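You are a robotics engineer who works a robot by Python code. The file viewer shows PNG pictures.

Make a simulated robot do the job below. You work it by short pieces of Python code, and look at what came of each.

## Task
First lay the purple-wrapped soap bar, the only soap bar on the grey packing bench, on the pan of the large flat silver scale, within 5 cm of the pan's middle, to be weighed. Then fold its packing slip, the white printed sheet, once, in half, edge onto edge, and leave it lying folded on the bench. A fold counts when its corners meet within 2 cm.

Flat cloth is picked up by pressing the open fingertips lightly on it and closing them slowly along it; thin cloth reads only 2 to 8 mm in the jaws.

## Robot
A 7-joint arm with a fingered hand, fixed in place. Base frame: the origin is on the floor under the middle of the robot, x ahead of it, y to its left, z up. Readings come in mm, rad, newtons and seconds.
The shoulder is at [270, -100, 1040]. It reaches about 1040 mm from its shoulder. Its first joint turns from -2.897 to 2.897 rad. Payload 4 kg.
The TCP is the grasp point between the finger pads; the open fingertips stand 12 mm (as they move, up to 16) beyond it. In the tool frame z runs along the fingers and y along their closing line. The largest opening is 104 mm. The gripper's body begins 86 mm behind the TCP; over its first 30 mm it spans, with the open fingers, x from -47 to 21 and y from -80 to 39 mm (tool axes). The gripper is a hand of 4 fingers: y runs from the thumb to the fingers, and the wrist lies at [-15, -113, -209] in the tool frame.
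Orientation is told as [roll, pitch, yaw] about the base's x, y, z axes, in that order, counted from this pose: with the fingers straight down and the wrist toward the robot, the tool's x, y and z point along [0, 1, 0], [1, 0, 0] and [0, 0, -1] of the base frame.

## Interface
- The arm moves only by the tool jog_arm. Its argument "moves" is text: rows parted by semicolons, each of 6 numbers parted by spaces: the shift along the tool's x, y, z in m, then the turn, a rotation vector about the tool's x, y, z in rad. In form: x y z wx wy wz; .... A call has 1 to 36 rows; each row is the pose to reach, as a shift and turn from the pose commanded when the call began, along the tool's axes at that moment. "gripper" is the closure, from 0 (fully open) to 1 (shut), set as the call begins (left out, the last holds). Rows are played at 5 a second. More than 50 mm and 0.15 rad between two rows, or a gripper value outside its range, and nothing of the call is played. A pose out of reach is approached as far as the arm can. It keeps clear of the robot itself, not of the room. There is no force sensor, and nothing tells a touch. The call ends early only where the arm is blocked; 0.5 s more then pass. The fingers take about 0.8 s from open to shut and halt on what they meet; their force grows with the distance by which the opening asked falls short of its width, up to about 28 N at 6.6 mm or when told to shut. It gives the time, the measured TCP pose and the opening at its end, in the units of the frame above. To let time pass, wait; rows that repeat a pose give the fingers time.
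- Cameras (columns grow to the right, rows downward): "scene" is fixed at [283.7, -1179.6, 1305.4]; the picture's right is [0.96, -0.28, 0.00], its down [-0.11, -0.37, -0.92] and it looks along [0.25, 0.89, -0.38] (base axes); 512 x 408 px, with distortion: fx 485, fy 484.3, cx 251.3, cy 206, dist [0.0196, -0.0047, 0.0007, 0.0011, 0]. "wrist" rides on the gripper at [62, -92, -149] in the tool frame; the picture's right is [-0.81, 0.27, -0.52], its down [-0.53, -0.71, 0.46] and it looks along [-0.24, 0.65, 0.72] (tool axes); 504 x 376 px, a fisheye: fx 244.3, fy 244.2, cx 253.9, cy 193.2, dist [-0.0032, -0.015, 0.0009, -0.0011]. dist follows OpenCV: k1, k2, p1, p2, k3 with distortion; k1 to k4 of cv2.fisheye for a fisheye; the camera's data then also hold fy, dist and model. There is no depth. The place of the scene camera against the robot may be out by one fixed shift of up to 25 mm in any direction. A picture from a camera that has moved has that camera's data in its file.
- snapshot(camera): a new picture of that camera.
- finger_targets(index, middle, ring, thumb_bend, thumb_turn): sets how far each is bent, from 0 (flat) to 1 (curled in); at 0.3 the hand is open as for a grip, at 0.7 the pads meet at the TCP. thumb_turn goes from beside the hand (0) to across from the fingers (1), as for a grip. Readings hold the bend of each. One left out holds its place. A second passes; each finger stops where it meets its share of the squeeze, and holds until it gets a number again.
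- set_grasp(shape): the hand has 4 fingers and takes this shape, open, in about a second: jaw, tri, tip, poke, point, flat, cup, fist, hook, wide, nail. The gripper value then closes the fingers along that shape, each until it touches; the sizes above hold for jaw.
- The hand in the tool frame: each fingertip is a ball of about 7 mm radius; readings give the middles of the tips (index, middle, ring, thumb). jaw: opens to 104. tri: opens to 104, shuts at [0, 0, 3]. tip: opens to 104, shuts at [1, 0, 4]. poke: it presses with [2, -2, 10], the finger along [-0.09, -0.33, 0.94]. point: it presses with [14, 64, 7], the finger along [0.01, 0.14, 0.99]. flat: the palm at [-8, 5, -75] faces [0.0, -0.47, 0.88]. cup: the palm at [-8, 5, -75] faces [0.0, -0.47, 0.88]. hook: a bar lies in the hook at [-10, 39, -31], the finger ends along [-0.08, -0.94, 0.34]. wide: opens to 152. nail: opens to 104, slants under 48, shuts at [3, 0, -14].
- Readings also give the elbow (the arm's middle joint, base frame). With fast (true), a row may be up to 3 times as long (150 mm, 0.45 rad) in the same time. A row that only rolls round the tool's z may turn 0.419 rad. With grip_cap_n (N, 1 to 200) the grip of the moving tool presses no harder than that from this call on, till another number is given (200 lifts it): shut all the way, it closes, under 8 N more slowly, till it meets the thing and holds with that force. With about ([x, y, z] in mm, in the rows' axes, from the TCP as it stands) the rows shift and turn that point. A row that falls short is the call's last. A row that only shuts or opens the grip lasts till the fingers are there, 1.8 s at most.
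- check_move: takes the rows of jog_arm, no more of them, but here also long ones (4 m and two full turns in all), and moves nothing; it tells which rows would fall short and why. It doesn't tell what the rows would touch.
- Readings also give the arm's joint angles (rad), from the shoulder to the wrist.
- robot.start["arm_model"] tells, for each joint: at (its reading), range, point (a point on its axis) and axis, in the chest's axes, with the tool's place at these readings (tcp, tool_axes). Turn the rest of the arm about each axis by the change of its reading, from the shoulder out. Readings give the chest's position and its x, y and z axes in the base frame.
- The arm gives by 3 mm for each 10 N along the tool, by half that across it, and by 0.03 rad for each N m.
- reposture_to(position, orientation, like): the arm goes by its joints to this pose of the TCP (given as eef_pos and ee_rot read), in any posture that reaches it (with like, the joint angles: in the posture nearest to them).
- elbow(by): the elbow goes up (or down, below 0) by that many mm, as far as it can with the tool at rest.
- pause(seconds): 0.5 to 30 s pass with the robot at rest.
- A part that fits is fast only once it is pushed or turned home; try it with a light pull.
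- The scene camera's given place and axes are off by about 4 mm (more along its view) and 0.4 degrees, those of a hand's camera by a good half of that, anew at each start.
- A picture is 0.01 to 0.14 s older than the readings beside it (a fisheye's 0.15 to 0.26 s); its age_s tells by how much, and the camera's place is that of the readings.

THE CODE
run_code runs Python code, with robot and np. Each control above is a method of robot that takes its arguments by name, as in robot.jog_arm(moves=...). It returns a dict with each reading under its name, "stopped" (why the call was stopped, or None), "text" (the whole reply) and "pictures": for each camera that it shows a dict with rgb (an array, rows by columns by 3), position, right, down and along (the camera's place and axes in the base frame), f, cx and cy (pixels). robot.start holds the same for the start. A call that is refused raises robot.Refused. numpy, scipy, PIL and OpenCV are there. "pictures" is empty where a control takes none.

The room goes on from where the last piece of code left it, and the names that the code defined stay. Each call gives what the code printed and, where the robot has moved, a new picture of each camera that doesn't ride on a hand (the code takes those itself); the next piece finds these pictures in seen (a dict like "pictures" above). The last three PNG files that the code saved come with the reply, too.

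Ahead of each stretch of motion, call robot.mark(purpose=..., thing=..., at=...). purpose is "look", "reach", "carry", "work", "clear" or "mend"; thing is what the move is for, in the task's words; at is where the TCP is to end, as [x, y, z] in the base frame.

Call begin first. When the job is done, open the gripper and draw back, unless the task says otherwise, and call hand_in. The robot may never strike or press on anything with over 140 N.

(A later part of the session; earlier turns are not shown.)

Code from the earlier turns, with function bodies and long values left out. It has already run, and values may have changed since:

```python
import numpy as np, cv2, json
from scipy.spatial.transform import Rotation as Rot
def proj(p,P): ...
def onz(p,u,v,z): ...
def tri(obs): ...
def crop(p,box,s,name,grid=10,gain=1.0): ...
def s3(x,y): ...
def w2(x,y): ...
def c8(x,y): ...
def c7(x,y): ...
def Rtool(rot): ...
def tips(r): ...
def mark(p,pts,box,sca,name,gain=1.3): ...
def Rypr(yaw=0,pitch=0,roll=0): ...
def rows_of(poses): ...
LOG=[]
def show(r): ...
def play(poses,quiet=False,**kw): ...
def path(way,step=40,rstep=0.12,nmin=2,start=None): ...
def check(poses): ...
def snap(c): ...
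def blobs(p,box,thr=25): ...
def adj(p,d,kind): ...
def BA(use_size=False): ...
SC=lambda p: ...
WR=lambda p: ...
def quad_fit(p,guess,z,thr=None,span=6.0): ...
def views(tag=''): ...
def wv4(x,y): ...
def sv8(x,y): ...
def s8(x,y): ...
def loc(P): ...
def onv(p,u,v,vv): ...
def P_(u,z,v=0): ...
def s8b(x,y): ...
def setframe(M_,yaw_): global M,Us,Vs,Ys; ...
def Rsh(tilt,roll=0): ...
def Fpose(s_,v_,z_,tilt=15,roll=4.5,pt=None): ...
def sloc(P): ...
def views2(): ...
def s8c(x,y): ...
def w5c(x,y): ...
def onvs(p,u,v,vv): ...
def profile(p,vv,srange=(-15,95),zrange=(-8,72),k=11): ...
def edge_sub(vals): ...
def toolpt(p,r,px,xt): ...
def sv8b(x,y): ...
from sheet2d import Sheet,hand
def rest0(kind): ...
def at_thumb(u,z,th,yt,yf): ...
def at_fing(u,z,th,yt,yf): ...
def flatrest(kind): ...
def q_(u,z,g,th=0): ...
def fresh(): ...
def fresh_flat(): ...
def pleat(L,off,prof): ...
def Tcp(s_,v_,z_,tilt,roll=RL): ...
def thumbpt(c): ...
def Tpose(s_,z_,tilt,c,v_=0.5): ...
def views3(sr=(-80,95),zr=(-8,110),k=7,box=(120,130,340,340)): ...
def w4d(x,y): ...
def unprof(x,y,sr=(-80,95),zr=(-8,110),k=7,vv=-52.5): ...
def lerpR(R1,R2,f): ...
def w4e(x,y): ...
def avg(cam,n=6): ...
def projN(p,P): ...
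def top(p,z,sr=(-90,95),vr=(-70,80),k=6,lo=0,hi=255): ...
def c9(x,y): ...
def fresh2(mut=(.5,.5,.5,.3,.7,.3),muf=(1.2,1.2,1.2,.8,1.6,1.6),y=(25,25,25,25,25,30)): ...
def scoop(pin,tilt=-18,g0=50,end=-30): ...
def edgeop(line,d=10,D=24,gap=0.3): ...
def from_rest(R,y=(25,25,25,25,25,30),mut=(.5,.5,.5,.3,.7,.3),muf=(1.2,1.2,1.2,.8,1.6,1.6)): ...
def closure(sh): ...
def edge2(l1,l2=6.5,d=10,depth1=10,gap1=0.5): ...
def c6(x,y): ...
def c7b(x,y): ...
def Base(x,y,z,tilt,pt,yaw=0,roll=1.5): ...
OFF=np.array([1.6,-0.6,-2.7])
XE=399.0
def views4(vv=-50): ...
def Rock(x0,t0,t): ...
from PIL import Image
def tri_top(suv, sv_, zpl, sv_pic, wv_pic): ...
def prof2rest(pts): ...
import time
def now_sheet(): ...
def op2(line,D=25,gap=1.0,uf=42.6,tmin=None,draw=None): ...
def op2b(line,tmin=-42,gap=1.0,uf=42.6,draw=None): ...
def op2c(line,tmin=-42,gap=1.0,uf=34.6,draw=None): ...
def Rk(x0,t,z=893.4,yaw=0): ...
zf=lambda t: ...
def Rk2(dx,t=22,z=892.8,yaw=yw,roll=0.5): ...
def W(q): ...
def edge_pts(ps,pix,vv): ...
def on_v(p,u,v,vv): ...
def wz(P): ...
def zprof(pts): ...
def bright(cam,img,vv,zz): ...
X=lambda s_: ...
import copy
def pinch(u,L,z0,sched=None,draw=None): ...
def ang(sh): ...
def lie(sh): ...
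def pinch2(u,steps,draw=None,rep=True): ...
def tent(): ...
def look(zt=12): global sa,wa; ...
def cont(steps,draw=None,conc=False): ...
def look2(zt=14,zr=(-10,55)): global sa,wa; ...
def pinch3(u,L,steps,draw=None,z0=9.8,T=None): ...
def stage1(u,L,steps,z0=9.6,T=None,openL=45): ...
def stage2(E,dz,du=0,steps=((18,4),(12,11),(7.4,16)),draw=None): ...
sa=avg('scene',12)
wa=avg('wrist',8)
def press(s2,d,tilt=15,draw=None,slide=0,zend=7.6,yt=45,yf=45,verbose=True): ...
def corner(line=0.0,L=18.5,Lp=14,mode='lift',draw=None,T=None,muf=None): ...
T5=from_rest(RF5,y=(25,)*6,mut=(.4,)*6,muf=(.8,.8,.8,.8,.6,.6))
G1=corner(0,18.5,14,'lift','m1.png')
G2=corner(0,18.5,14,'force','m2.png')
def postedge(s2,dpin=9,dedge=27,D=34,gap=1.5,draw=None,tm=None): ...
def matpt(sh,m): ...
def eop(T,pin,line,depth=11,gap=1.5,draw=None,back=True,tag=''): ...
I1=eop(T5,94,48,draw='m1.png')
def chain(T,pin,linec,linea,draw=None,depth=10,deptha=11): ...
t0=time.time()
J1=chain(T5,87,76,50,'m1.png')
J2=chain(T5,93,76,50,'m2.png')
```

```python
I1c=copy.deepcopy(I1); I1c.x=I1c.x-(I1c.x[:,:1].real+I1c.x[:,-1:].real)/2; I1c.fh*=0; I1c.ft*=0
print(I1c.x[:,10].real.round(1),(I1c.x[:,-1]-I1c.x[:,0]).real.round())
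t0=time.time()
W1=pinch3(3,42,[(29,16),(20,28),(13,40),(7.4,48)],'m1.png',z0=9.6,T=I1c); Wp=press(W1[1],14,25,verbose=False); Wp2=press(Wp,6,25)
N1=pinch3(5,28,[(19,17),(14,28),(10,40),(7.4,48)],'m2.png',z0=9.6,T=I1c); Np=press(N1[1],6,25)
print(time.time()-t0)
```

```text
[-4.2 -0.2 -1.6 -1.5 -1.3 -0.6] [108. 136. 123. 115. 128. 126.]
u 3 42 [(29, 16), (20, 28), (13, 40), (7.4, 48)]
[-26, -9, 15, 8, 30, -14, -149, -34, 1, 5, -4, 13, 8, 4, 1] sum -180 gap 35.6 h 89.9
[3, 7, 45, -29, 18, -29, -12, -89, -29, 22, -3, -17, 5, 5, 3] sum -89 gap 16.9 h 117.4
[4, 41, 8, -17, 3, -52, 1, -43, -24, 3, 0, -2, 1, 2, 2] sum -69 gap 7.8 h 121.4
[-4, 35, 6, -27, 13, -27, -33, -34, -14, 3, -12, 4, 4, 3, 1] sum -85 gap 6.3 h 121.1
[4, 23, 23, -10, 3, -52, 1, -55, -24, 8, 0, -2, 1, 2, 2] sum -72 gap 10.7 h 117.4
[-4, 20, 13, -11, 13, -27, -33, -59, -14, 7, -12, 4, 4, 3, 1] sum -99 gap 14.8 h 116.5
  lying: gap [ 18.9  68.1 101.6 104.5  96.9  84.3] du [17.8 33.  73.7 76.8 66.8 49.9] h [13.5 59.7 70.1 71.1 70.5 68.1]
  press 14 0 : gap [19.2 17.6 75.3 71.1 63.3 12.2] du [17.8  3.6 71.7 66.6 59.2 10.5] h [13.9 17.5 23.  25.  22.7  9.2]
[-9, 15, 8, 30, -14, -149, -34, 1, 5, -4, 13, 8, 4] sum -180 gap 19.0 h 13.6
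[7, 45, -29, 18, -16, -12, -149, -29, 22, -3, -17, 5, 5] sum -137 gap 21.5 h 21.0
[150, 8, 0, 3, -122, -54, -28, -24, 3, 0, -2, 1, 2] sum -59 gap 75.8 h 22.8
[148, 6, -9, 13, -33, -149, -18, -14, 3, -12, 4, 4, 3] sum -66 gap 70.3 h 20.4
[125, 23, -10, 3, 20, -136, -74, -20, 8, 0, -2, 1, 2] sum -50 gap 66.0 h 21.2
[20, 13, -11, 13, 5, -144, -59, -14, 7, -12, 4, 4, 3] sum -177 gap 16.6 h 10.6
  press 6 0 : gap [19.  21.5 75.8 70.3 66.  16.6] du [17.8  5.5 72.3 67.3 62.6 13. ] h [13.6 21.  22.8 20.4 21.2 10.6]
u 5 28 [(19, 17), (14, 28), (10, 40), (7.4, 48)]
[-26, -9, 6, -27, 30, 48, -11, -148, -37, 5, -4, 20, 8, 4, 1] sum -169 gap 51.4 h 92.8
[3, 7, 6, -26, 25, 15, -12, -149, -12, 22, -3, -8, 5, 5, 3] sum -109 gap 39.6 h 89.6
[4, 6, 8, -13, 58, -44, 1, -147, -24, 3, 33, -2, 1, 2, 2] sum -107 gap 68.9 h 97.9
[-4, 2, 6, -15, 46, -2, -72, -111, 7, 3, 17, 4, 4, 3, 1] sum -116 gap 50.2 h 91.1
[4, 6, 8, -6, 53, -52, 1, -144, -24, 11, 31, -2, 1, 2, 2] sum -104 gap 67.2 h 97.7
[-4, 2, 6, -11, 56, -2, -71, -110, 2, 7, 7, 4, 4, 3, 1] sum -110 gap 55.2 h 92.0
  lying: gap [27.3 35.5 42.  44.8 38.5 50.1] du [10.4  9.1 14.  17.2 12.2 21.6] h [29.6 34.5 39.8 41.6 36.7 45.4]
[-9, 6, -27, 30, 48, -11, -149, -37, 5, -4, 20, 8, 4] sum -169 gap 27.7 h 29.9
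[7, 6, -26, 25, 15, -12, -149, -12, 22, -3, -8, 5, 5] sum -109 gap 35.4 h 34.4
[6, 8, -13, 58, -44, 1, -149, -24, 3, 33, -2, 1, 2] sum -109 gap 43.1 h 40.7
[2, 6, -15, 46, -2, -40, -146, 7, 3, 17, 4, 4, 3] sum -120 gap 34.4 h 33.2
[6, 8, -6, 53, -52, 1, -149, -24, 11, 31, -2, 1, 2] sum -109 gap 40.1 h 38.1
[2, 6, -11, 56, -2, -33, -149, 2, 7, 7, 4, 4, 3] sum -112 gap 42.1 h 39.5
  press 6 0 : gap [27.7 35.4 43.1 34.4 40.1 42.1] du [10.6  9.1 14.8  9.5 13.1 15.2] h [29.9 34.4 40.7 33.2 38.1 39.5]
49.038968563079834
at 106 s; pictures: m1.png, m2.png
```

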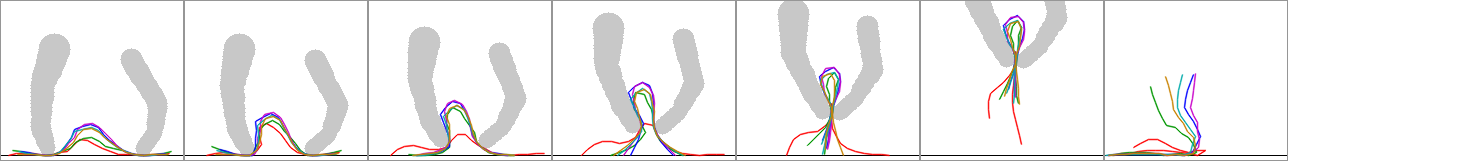

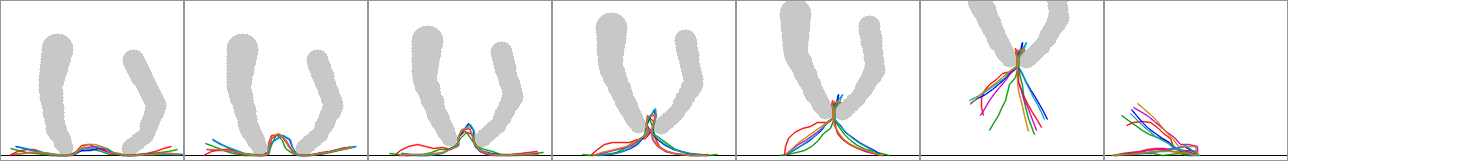

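```python
def corner2(T,line,L,sched,draw=None):
    sh=copy.deepcopy(T); sh.frames=[]; sh.ue=-1e4
    d=(2*L-10.3)/np.sqrt(2); pin=line+d; u0=0.
    sh.x=sh.x-matpt(sh,pin+7).real[:,None]
    sh.q=np.array(at_fing(u0,70,33,45,L),float); sh.go(at_fing(u0,6.9,33,45,L),0.5,snaps=0)
    sh.x=sh.x-matpt(sh,pin).real[:,None]; sh.fh*=0; sh.ft*=0; sh.go(sh.q,0.1,snaps=0)
    sh.ue=u0-d-8; u0-=8; sh.go(at_fing(u0,6.9,33,L,L),0.4,snaps=0); ue=sh.ue
    for t in (0,-25,-45): sh.go(at_fing(u0,6.9,t,L,L),0.25,snaps=int(t==-45))
    def pose(Lk,w):
        H=hand([0,0,-45,Lk,Lk]); c=(H[0]+H[4])/2; tgt=ue+w*(-1+1j)/np.sqrt(2)
        return [(tgt-c).real,(tgt-c).imag,-45,Lk,Lk]
    sh.go(pose(L,9.9-L),0.15,snaps=0)
    for Lk,off in sched: sh.go(pose(Lk,9.9-Lk+off),0.3)
    sh.go(pose(7.4,80),0.5,snaps=0); q=sh.q.copy(); q[2]=0; q[1]+=30; sh.go(q,0.3)
    print('line',line,'L',L,sched); sh.rep(3,16)
    s2=copy.deepcopy(sh); s2.ue=-1e4; s2=lie(s2); sh.frames+=s2.frames
    if draw: sh.draw(draw,-110,70,1.05,8,zt=120,zb=70)
    return sh,s2
t0=time.time()
Q1=corner2(I1,77,20,[(17,0),(14,5),(11,12),(7.4,20)],'m1.png'); Qp=press(Q1[1],6,25)
Q2=corner2(I1,78,24,[(20,0),(16,7),(12,16),(7.4,26)],'m2.png'); Qp2=press(Q2[1],7,25)
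print(time.time()-t0)
```

```text
line 77 L 20 [(17, 0), (14, 5), (11, 12), (7.4, 20)]
[-9, 6, -27, 30, 17, -149, -61, 39, 10, 21, 13, 8, 4] sum -151 gap 58.1 h 94.9
[7, 6, -29, 18, 4, -95, -137, 5, 22, -3, -17, 5, 5] sum -192 gap 19.1 h 96.5
[6, 8, -17, 3, -19, -16, -142, -39, 20, 23, -2, 1, 2] sum -162 gap 21.6 h 100.9
[2, 6, -27, 13, -2, 9, -149, -49, 24, 16, 4, 4, 3] sum -155 gap 31.2 h 97.6
[6, 8, -10, 3, -19, 1, -135, -51, 20, 21, -2, 1, 2] sum -144 gap 23.9 h 101.7
[2, 6, -11, 13, 5, -2, -149, -42, 22, 24, 4, 4, 3] sum -131 gap 50.1 h 97.9
  lying: gap [41.6  6.5  4.6  3.4  3.6 25.3] du [24.3  5.   0.2 -0.8 -0.8  2. ] h [35.8  7.2  7.   8.9  7.4 25.4]
[-9, 6, -27, 30, 17, -149, -59, 39, 10, 21, 13, 8, 4] sum -149 gap 43.2 h 36.7
[7, 6, -29, 18, 4, -32, -149, 5, 22, -3, -17, 5, 5] sum -141 gap 10.1 h 10.1
[6, 8, -17, 3, -19, -13, -149, -39, 20, 23, -2, 1, 2] sum -166 gap 4.5 h 6.5
[2, 6, -27, 13, -2, 9, -149, -49, 24, 16, 4, 4, 3] sum -155 gap 3.7 h 8.9
[6, 8, -10, 3, -19, 1, -149, -49, 20, 21, -2, 1, 2] sum -157 gap 5.3 h 6.3
[2, 6, -11, 13, 5, -2, -149, -42, 22, 24, 4, 4, 3] sum -131 gap 25.6 h 25.7
  press 6 0 : gap [43.2 10.1  4.5  3.7  5.3 25.6] du [25.3  1.7  0.  -0.8 -0.8  2. ] h [36.7 10.1  6.5  8.9  6.3 25.7]
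line 78 L 24 [(20, 0), (16, 7), (12, 16), (7.4, 26)]
[-9, 6, -27, 30, -37, -91, -95, 9, -6, 24, 22, 8, 4] sum -215 gap 23.9 h 101.8
[7, 6, -29, 18, -29, -45, -101, -66, 22, -1, 9, 5, 5] sum -181 gap 22.9 h 101.8
[6, 8, -17, 3, -34, -69, -125, 0, 25, 20, 25, 1, 2] sum -145 gap 36.2 h 101.1
[2, 6, -27, 13, 9, -90, -121, -18, -17, 22, 21, 4, 3] sum -201 gap 21.9 h 101.3
[6, 8, -10, 3, -44, -50, -130, -8, 21, 15, 21, 1, 2] sum -155 gap 35.6 h 101.0
[2, 6, -11, 14, -27, -82, -95, -21, 32, 22, 24, 4, 3] sum -137 gap 38.6 h 104.1
  lying: gap [13.3  5.7 23.5  6.7 17.8 20.2] du [12.   1.3  5.1  3.7  4.8  5.8] h [18.  11.5 23.2  9.1 17.4 19.6]
[-9, 6, -27, 30, 4, -147, -58, 9, -6, 24, 22, 8, 4] sum -194 gap 16.5 h 17.0
[7, 6, -29, 18, -29, -20, -149, -35, 22, -1, 9, 5, 5] sum -173 gap 9.0 h 9.2
[6, 8, -17, 3, 6, -69, -125, 0, 22, 20, 25, 1, 2] sum -108 gap 30.6 h 30.2
[2, 6, -27, 13, 12, -36, -148, -18, -17, 22, 21, 4, 3] sum -170 gap 8.6 h 10.3
[6, 8, -10, 3, -2, -50, -130, -8, 21, 15, 21, 1, 2] sum -113 gap 25.1 h 24.9
[2, 6, -11, 14, 10, -146, -66, -21, 32, 22, 24, 4, 3] sum -137 gap 41.2 h 37.9
  press 7 0 : gap [16.5  9.  30.6  8.6 25.1 41.2] du [15.3  0.8  6.   0.4  4.5 16.5] h [17.   9.2 30.2 10.3 24.9 37.9]
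53.94398617744446
at 106 s; pictures: m1.png, m2.png
```

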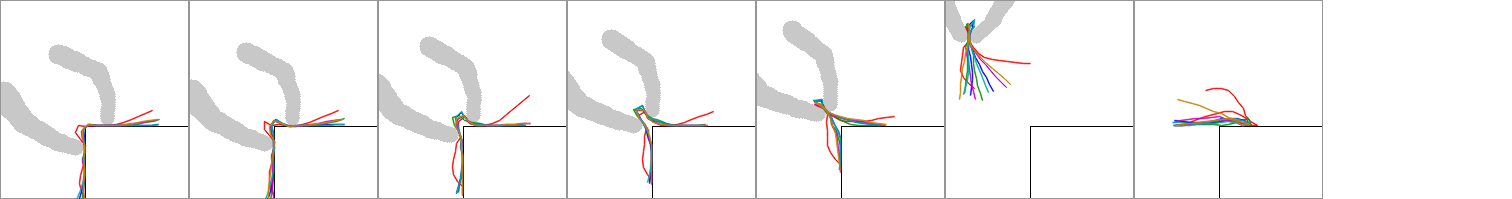

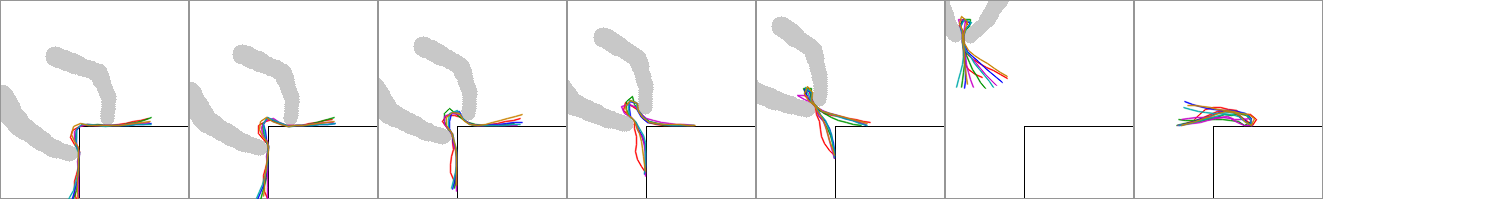

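```python
FP2=np.array([-2.5,19.4,4.05])
def Pin(x,y,z,tilt,yaw=0,roll=0.5,pt=None):
    R=Rot.from_euler('z',yaw,degrees=True).as_matrix()@Rot.from_euler('x',roll,degrees=True).as_matrix()@Rot.from_euler('y',tilt,degrees=True).as_matrix()@Rypr(0)
    return (np.array([x,y,z],float)-R@(FP2 if pt is None else pt)+OFF,R)
Pp=W((-34.5,3,0)); print(Pp)
robot.mark(purpose="reach",thing="packing slip",at=[float(v) for v in Pin(Pp[0],Pp[1],893.3,22,11)[0]-OFF])
r=robot.finger_targets(index=0.605,middle=0.605,ring=0.605,thumb_bend=0.45,thumb_turn=1.0); LOG.append(r); show(r)
print(r['fingertips'])
poses=path([Pin(Pp[0],Pp[1],918,22,11)],step=10,rstep=0.09)
print(len(poses))
r=play(poses,grip_cap_n=20); print(r['fingertips']); print([sloc(t) for t in tips(r)])
look2(3,(-10,60))
```

```text
[ 533.55639388 -623.1552818   890.        ]
{'t': 107.5, 'eef_pos': [502.2, -608.6, 927.1], 'ee_rot': [0.027, 0.0, 0.259], 'width': 63.0, 'bend': [0.46, 0.44, 0.46, 0.45, 0.99], 'stopped': None}
 tips [[536.1, -591.9, 922.6], [544.9, -609.4, 922.5], [546.3, -627.4, 925.7], [462.0, -619.1, 924.5]] 
 q [1.487, 0.6, 0.188, 1.74, 0.675, 0.965, -2.018] cmd [ 502.5 -610.7  927.3]
[[7.3, 37.0, 4.7], [-11.8, 41.1, 4.3], [-29.5, 37.8, 0.6], [0.1, -41.5, 2.6]]
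6
{'t': 109.2, 'eef_pos': [516.8, -623.0, 927.2], 'ee_rot': [0.006, 0.384, 0.191], 'width': 46.0, 'bend': [0.6, 0.6, 0.6, 0.48, 0.99], 'stopped': None}
 tips [[532.7, -614.2, 915.5], [536.3, -630.5, 915.2], [539.2, -645.9, 918.8], [479.2, -630.5, 939.1]] 
 q [1.173, 0.586, -0.016, 1.663, 0.353, 0.873, -1.599] cmd [ 518.5 -624.5  926.3]
[[5.6, 20.4, 4.4], [-11.1, 20.9, 4.4], [-26.7, 19.5, 1.0], [-0.2, -40.0, 3.3]]
[array([-36. ,  11.9,  25.5]), array([-35.3,  -4.8,  25.2]), array([-34.1, -20.4,  28.8]), array([19.9,  9.8, 49.1])]
at 109 s; pictures: scene, c2.png, w2.png, c1.png
```

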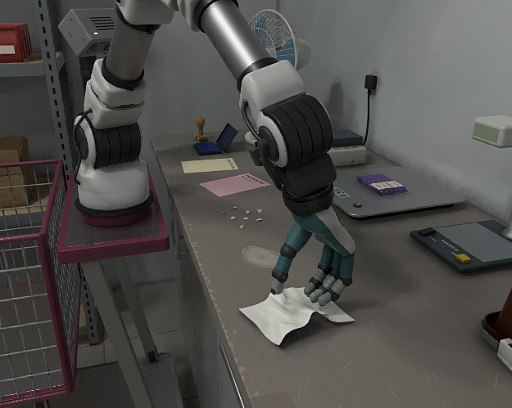

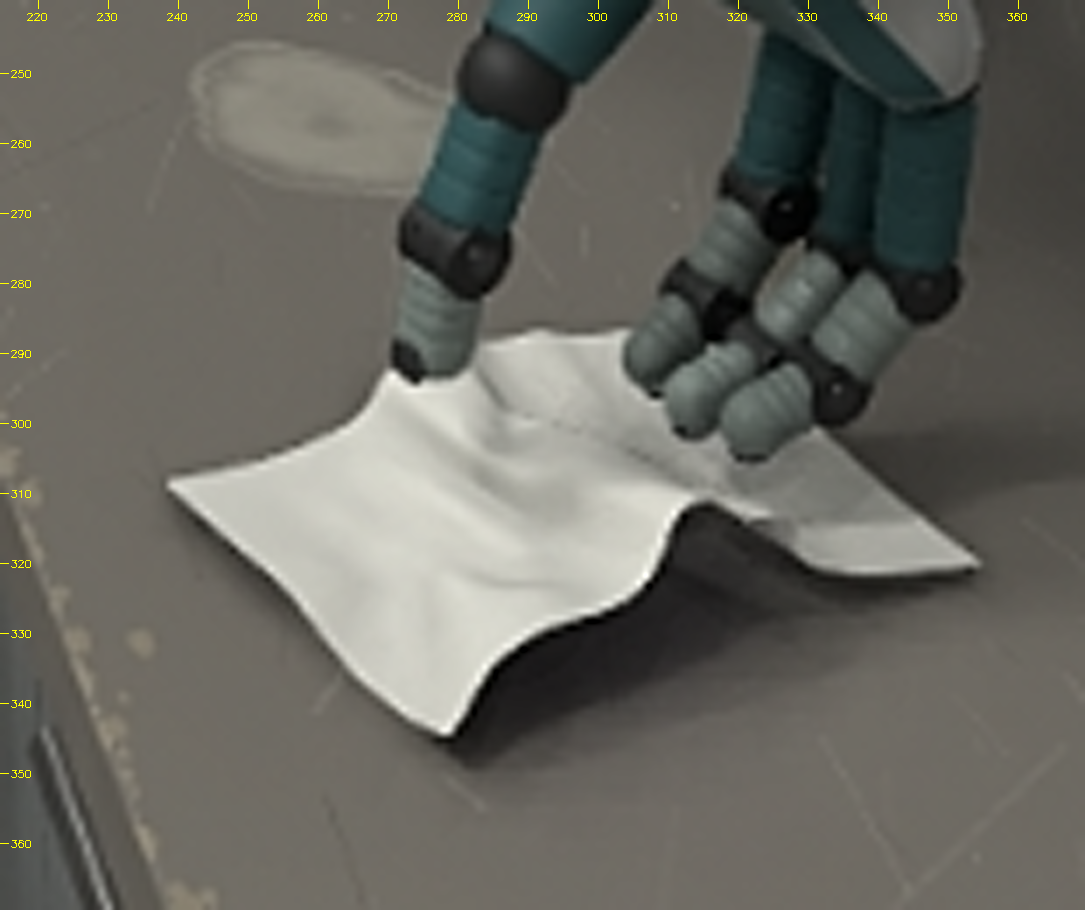

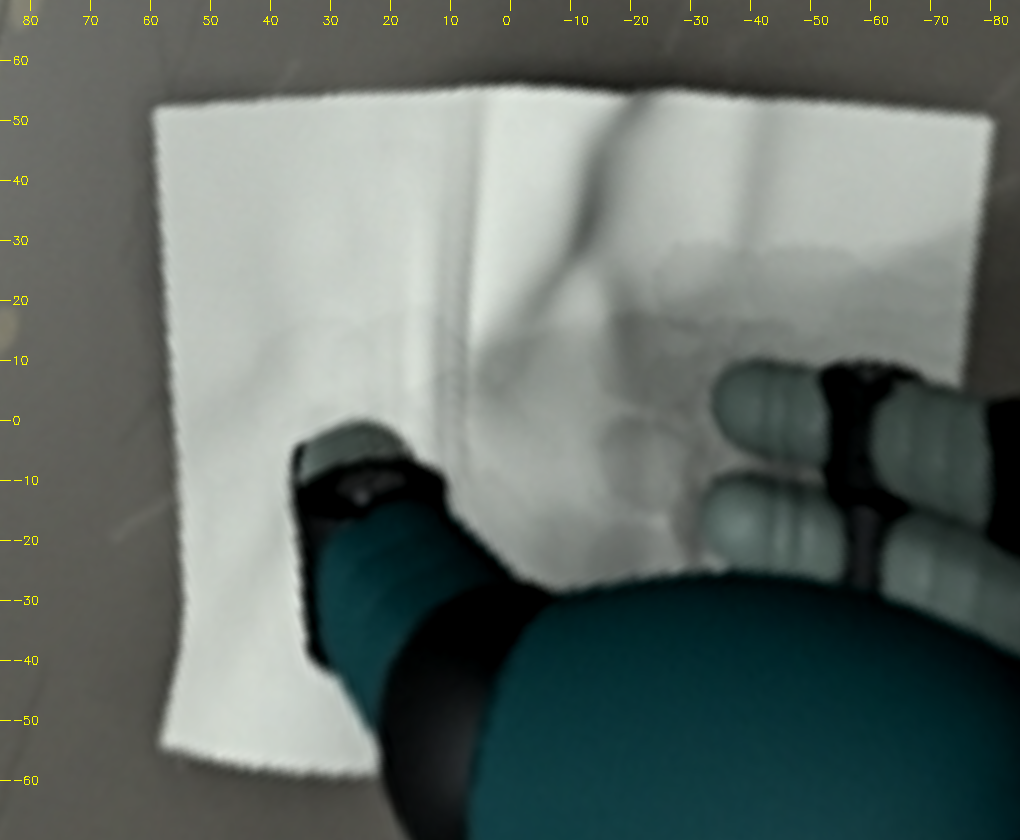

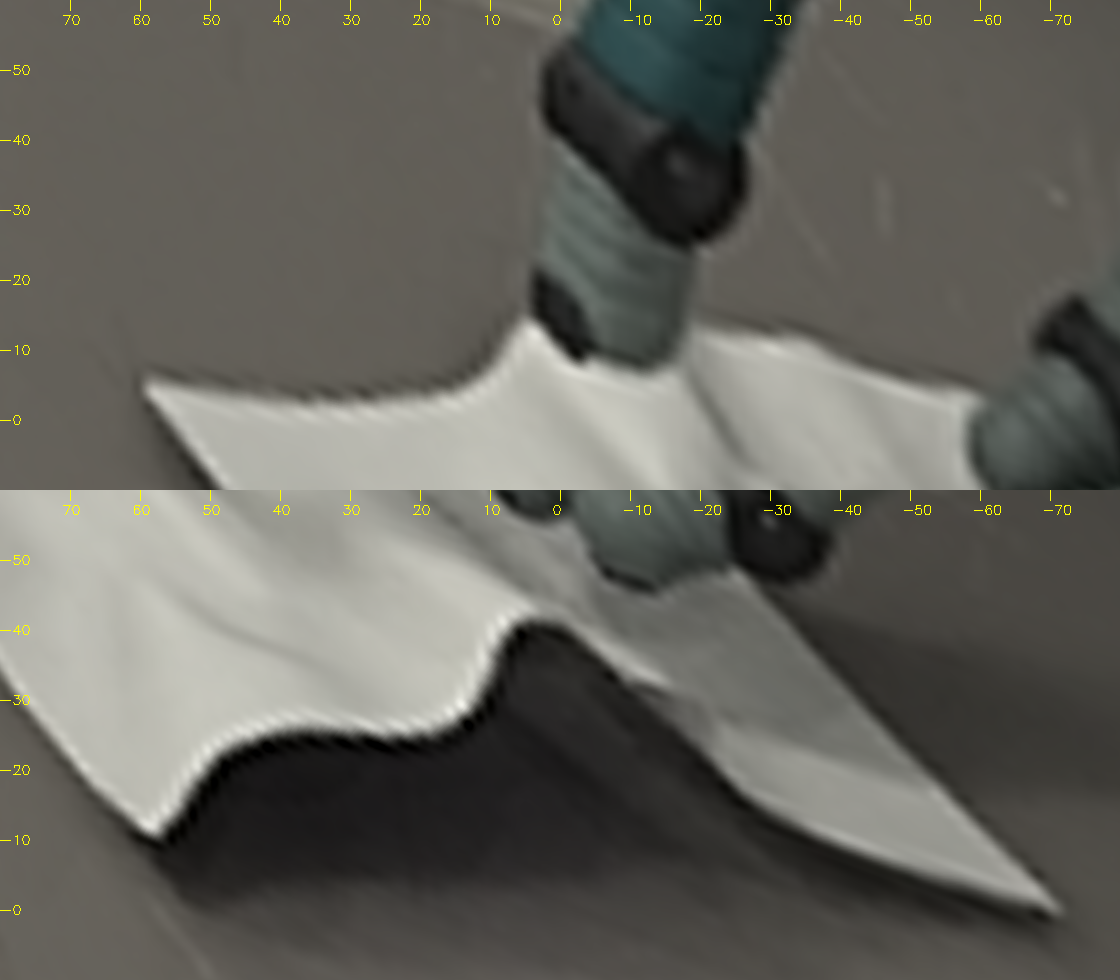

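```python
ZP=893.9; Xp,Yp=Pp[0]-0.8,Pp[1]
robot.mark(purpose="carry",thing="packing slip",at=[float(v) for v in Pin(XE+60,Yp-4,ZP,22,0)[0]-OFF])
poses=[Pin(Xp,Yp,z,22,11) for z in (912,905,899,895.5,ZP)]
for f in (0.04,0.14,0.3,0.48,0.66,0.83,0.95,1):
    poses.append(Pin(Xp+(XE+60-Xp)*f,Yp-4*f,ZP,22,11*(1-f)))
r=play(poses); print(r['fingertips'])
setframe((XE,Yp-4-3),0); print([sloc(t) for t in tips(r)])
def look3(zt=3,zr=(-40,45),sr=(-115,60)):
    global sa,wa
    sa=avg('scene',5); wa=avg('wrist',3)
    crop(sa,(175,260,330,395),7,'c2.png',grid=10,gain=1.15)
    Image.fromarray(top(WR(wa),zt,sr,(-70,70),6,30,220)).save('w2.png')
    a=profile(SC(sa),52,sr,zr,6); b=profile(SC(sa),-51,sr,zr,6)
    Image.fromarray(np.vstack([a,b])).save('c1.png')
look3()
```

```text
{'t': 112.0, 'eef_pos': [443.8, -625.0, 905.9], 'ee_rot': [0.009, 0.378, 0.006], 'width': 44.0, 'bend': [0.62, 0.61, 0.6, 0.49, 0.99], 'stopped': None}
 tips [[459.8, -619.3, 896.9], [459.0, -636.4, 895.3], [461.6, -651.6, 897.6], [405.4, -625.4, 917.6]] 
 q [1.278, 0.562, -0.045, 1.778, 0.414, 0.78, -1.611] cmd [ 444.1 -625.4  902.2]
[[5.6, 18.2, 2.5], [-11.5, 18.0, 4.2], [-26.7, 19.5, 1.0], [-0.2, -40.0, 3.3]]
[array([-60.8,  10.9,   6.9]), array([-60. ,  -6.2,   5.3]), array([-62.6, -21.4,   7.6]), array([-6.4,  4.8, 27.6])]
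at 112 s; pictures: scene, c2.png, w2.png, c1.png
```

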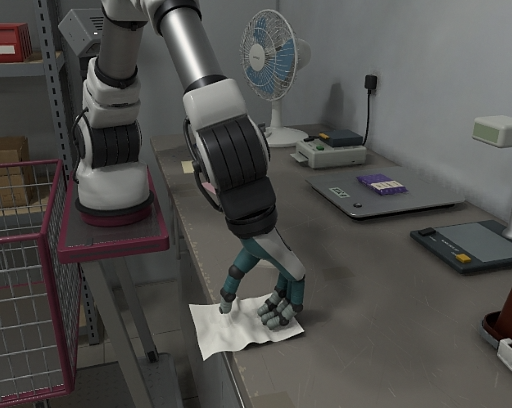

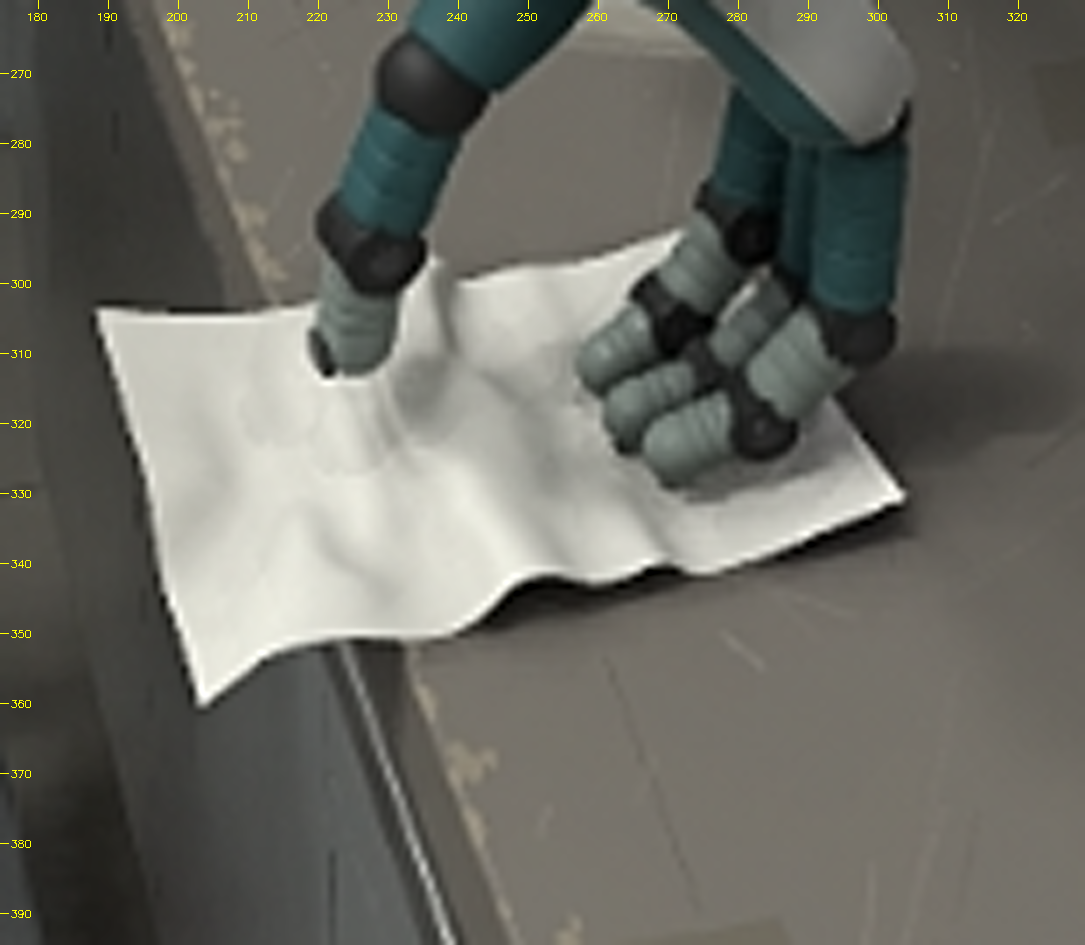

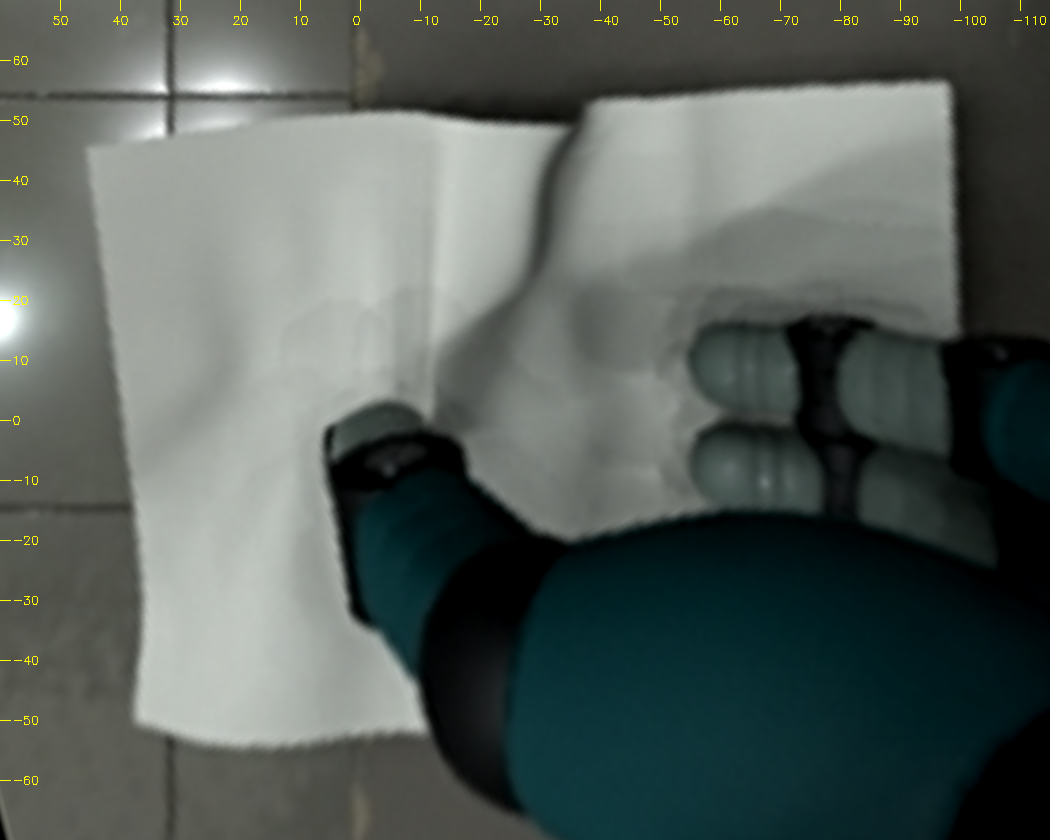

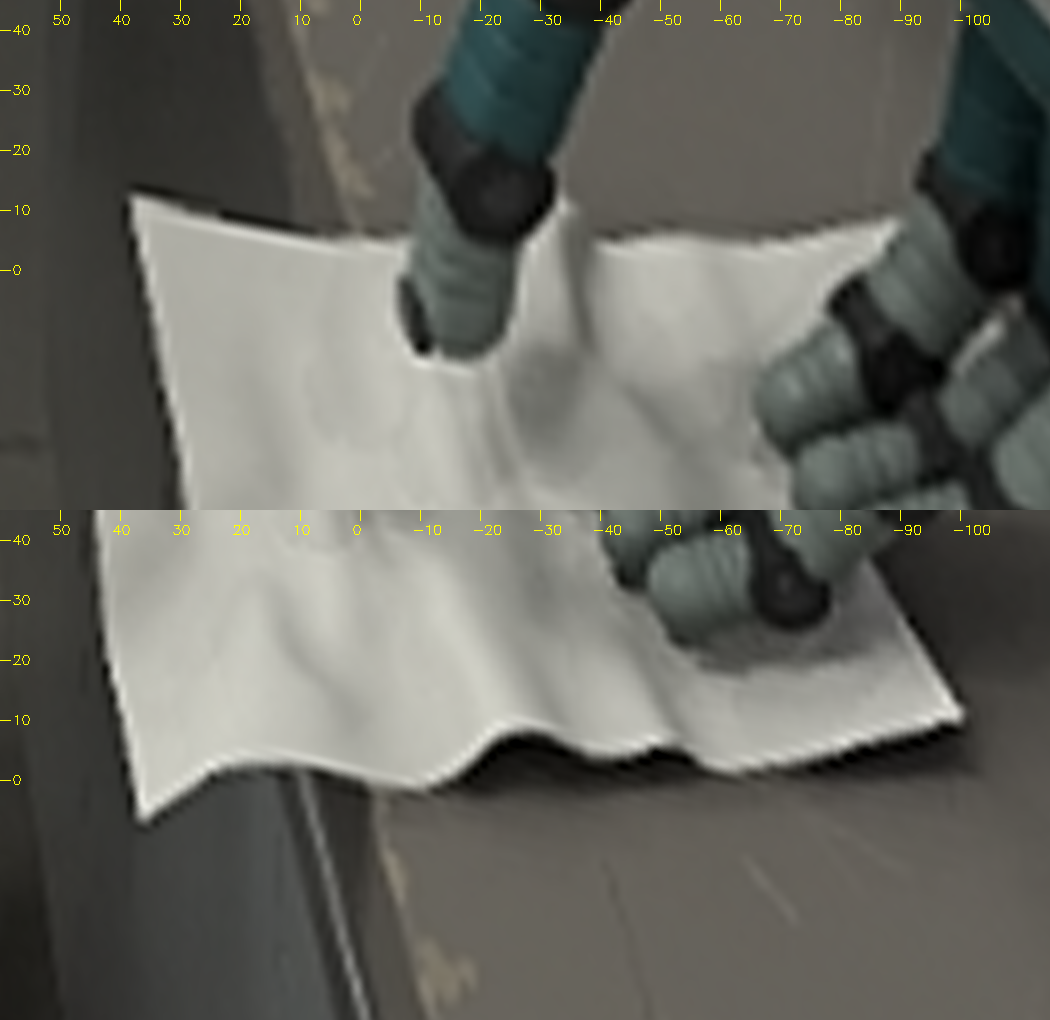

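```python
t0=time.time()
base=np.degrees(T5.rest).copy(); lev=np.minimum(7.4*np.arange(1,20),148-7.4*np.arange(1,20))
for ln in (40,46,52):
    I_=eop(T5,104,ln,depth=12,gap=0.8,draw='m%d.png'%(1+(ln-40)//6))
    print('   gain',((base-np.degrees(I_.rest))*lev).sum(1).round())
print(time.time()-t0)
```

```text
pin 104 line 40 D 72 tilt -14
[-9, -34, 19, 30, -14, -52, -42, 1, -6, -4, 13, 8, 4] sum -139 gap 108.8 h 41.2
[7, -14, -17, 18, -29, -12, -32, -12, 22, -3, -17, 5, 5] sum -64 gap 136.1 h 25.7
[6, -20, 18, 3, -52, 1, -34, -24, -2, 0, -2, 1, 2] sum -92 gap 125.1 h 36.8
[2, -18, 11, 13, -27, -33, -33, -14, -2, -12, 4, 4, 3] sum -110 gap 121.3 h 40.3
[6, -21, 18, 3, -52, 1, -34, -24, -2, 0, -2, 1, 2] sum -92 gap 125.1 h 36.9
[2, -23, 18, 13, -27, -33, -33, -14, -2, -10, 4, 4, 3] sum -106 gap 123.3 h 38.6
   gain [1483. 2440. 1053. 1240. 1064. 1019.]
 pin 104 line 46 D 66 tilt -15
[-9, 6, -25, 30, -14, -52, -42, 1, -6, -4, 13, 8, 4] sum -143 gap 105.9 h 44.8
[7, 6, -22, 18, -29, -12, -32, -12, 22, -3, -17, 5, 5] sum -48 gap 138.1 h 22.7
[6, 8, -10, 3, -52, 1, -34, -24, -2, 0, -2, 1, 2] sum -92 gap 122.7 h 38.3
[2, 6, -17, 13, -27, -33, -33, -14, -2, -12, 4, 4, 3] sum -113 gap 118.1 h 42.7
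[6, 8, -10, 3, -52, 1, -34, -24, -2, 0, -2, 1, 2] sum -91 gap 122.8 h 38.2
[2, 6, -16, 13, -27, -33, -33, -14, -2, -10, 4, 4, 3] sum -111 gap 119.2 h 42.0
   gain [1970. 1890. 1246. 1545. 1233. 1445.]
 pin 104 line 52 D 61 tilt -17
[-9, 6, -16, 30, -14, -52, -42, 1, -6, -4, 13, 8, 4] sum -134 gap 111.7 h 42.1
[7, 6, 21, -15, -29, -12, -32, -12, 22, -3, -17, 5, 5] sum -39 gap 137.0 h 21.9
[6, 8, 14, 3, -52, 1, -34, -24, -2, 0, -2, 1, 2] sum -68 gap 128.9 h 32.1
[2, 6, 18, -11, -27, -32, -33, -14, -2, -12, 4, 4, 3] sum -100 gap 122.2 h 39.1
[6, 8, 13, 3, -52, 1, -34, -24, -2, 0, -2, 1, 2] sum -69 gap 128.7 h 32.3
[2, 6, 11, 1, -27, -33, -33, -14, -2, -10, 4, 4, 3] sum -96 gap 124.4 h 37.7
   gain [1556. 1717.  192. 1101.  232.  888.]
53.72967720031738
at 112 s; pictures: m1.png, m2.png, m3.png
```

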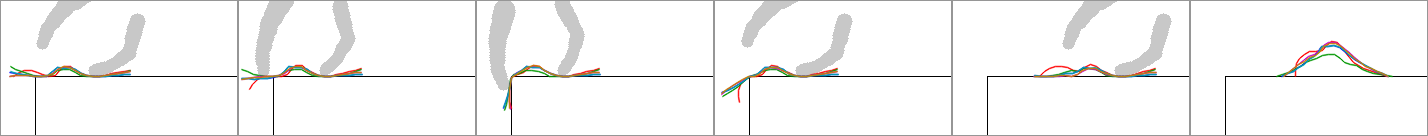

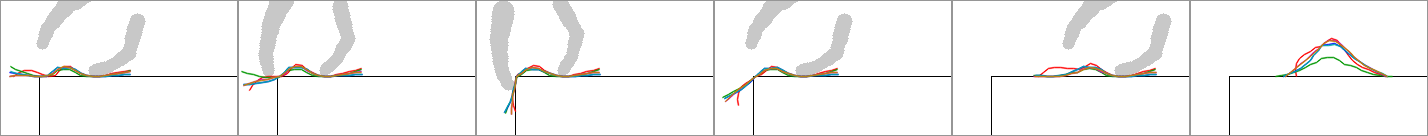

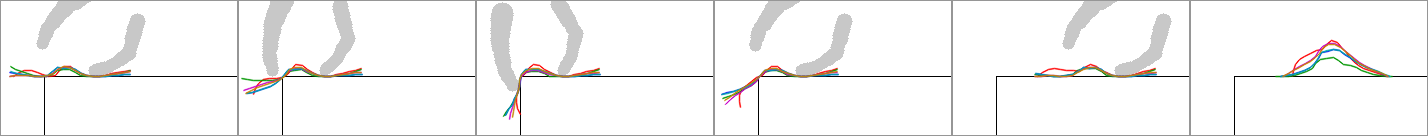

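```python
Yq=Yp-4
def Rq(xp,t,z=None,yaw=-1.0): return Pin(xp+7*np.radians(t-22),Yq,ZP+0.5*np.clip((22-t)/40,0,1) if z is None else z,t,yaw)
xa=XE+53
robot.mark(purpose="work",thing="packing slip",at=[float(v) for v in Rq(xa,-18)[0]-OFF])
poses=[Rq(xa+4,21,yaw=-0.4),Rq(xa+0.5,17,yaw=-0.9)]+[Rq(xa,t) for t in (11,4,-3,-9,-14,-17,-18)]
r=play(poses); print(r['fingertips']); print([sloc(t) for t in tips(r)])
look3(3,(-55,35))
crop(wa,(130,140,340,350),4,'w2.png',grid=20,gain=1.5)
```

```text
{'t': 114.3, 'eef_pos': [427.3, -623.6, 894.0], 'ee_rot': [0.003, -0.319, -0.015], 'width': 45.8, 'bend': [0.6, 0.61, 0.6, 0.49, 1.0], 'stopped': None}
 tips [[447.9, -617.8, 896.2], [447.5, -634.9, 897.4], [445.8, -650.6, 899.1], [389.1, -623.0, 877.9]] 
 q [1.834, 0.686, 0.305, 1.888, 1.045, 0.941, -2.377] cmd [ 429.1 -624.9  889.6]
[[6.1, 20.2, 4.4], [-11.0, 20.4, 3.1], [-26.7, 19.5, 1.0], [0.0, -41.3, 3.3]]
[array([-48.9,  12.4,   6.2]), array([-48.5,  -4.7,   7.4]), array([-46.8, -20.4,   9.1]), array([  9.9,   7.1, -12.1])]
at 114 s; pictures: scene, c2.png, c1.png, w2.png
```

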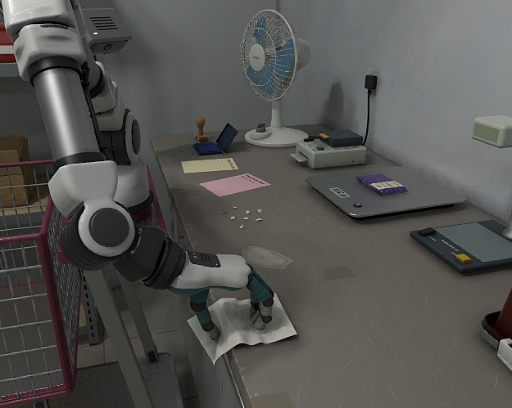

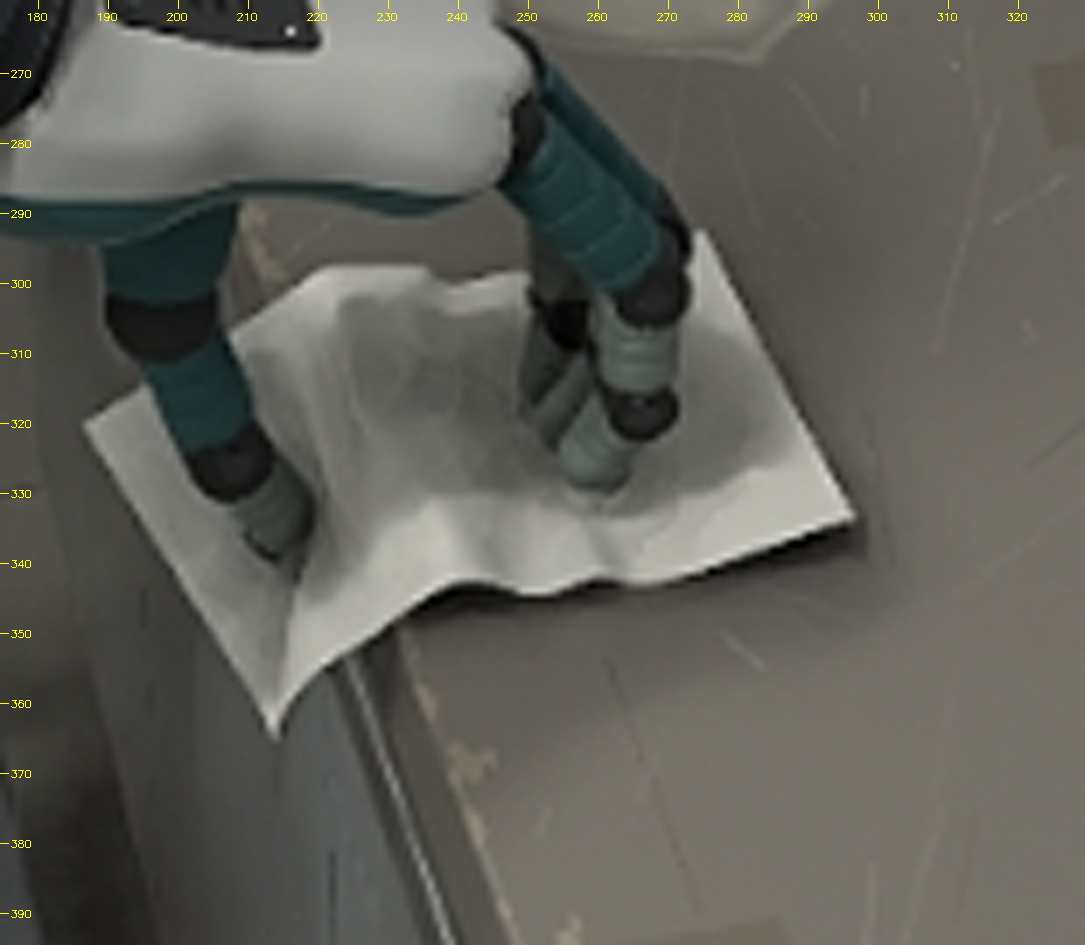

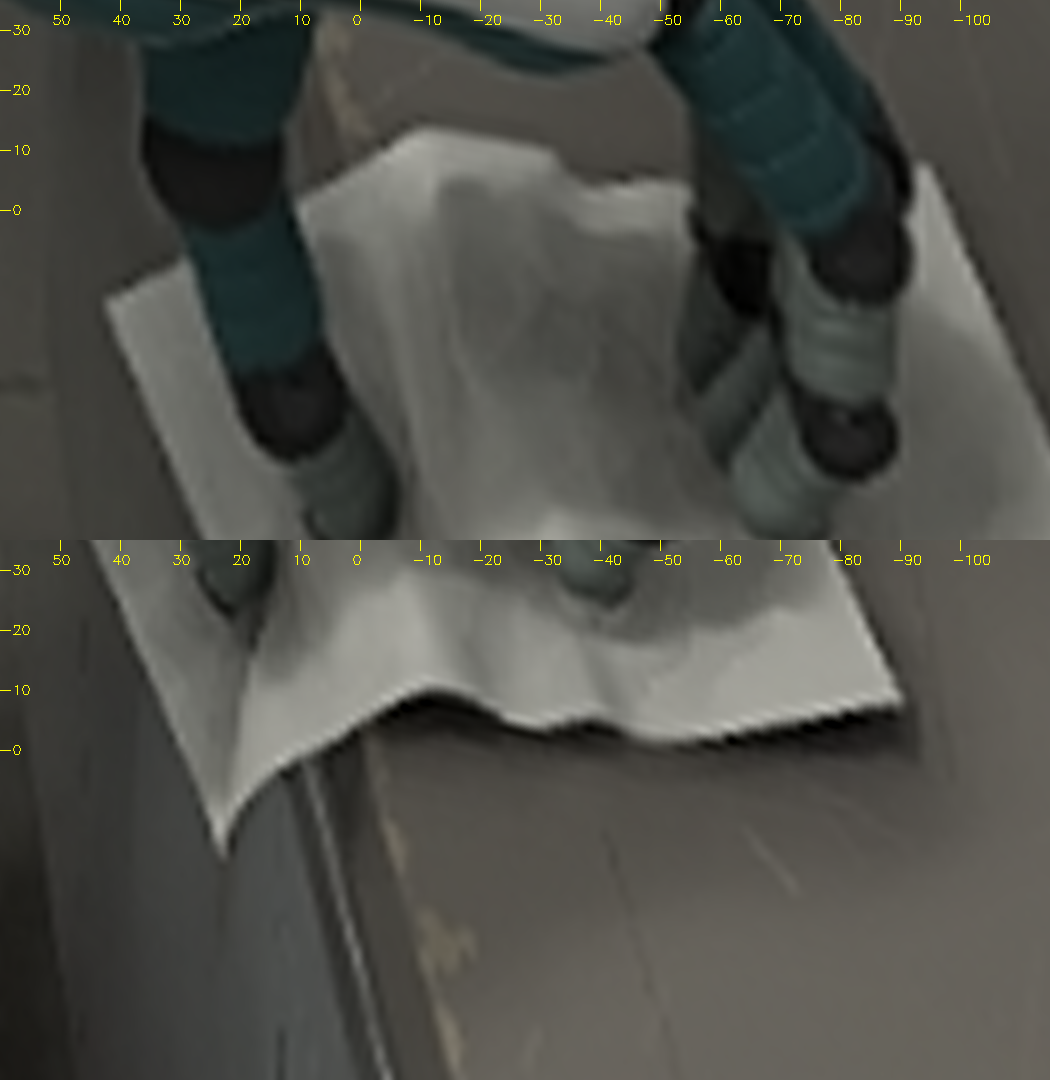

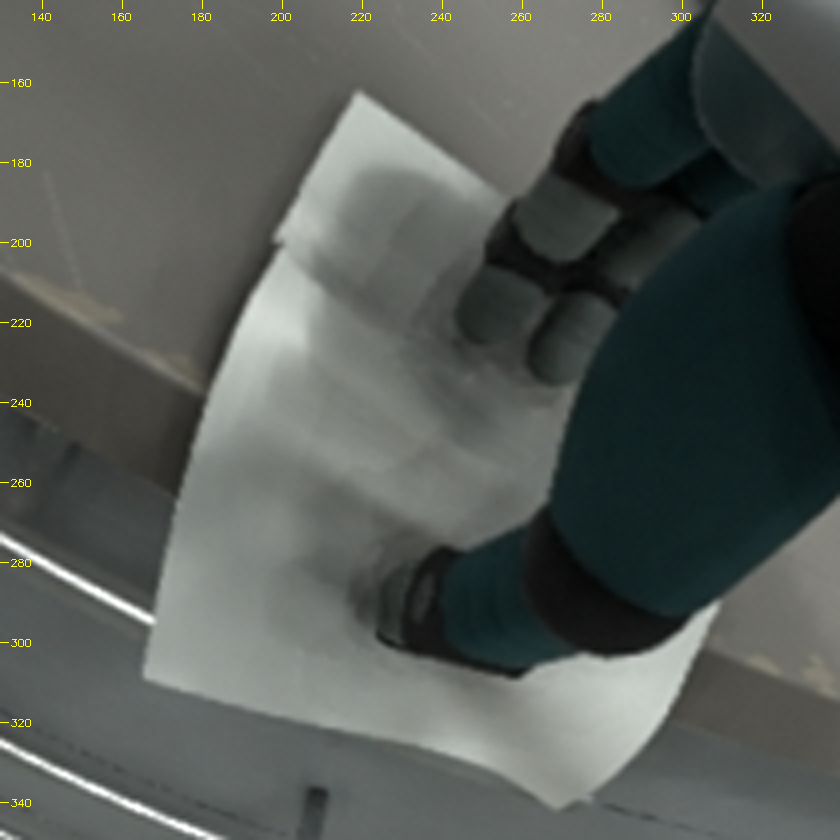

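```python
import inspect
look3()
r=LOG[-1]; print(r['text'])
print([sloc(t) for t in tips(r)])
```

```text
t: 114.3
eef_pos: [427.3, -623.6, 894.0]
ee_rot: [0.003, -0.319, -0.015]
width: 45.8
shape: fingers
bend: [0.6, 0.61, 0.6, 0.49, 1.0]
fingertips: [[6.1, 20.2, 4.4], [-11.0, 20.4, 3.1], [-26.7, 19.5, 1.0], [0.0, -41.3, 3.3]]
joint angles: [1.834, 0.686, 0.305, 1.888, 1.045, 0.941, -2.377]
elbow: [204.1, -391.1, 1346.2]
joints allow a turn about the tool's z of: [6.283, -2.618]
chest position: [271.0, -2.0, 1038.7]
chest axes: [[1.0, 0.0, -0.0011], [0.0, 1.0, 0.0019], [0.0011, -0.0019, 1.0]]
[array([-48.9,  12.4,   6.2]), array([-48.5,  -4.7,   7.4]), array([-46.8, -20.4,   9.1]), array([  9.9,   7.1, -12.1])]
at 114 s; pictures: c2.png, w2.png, c1.png
```

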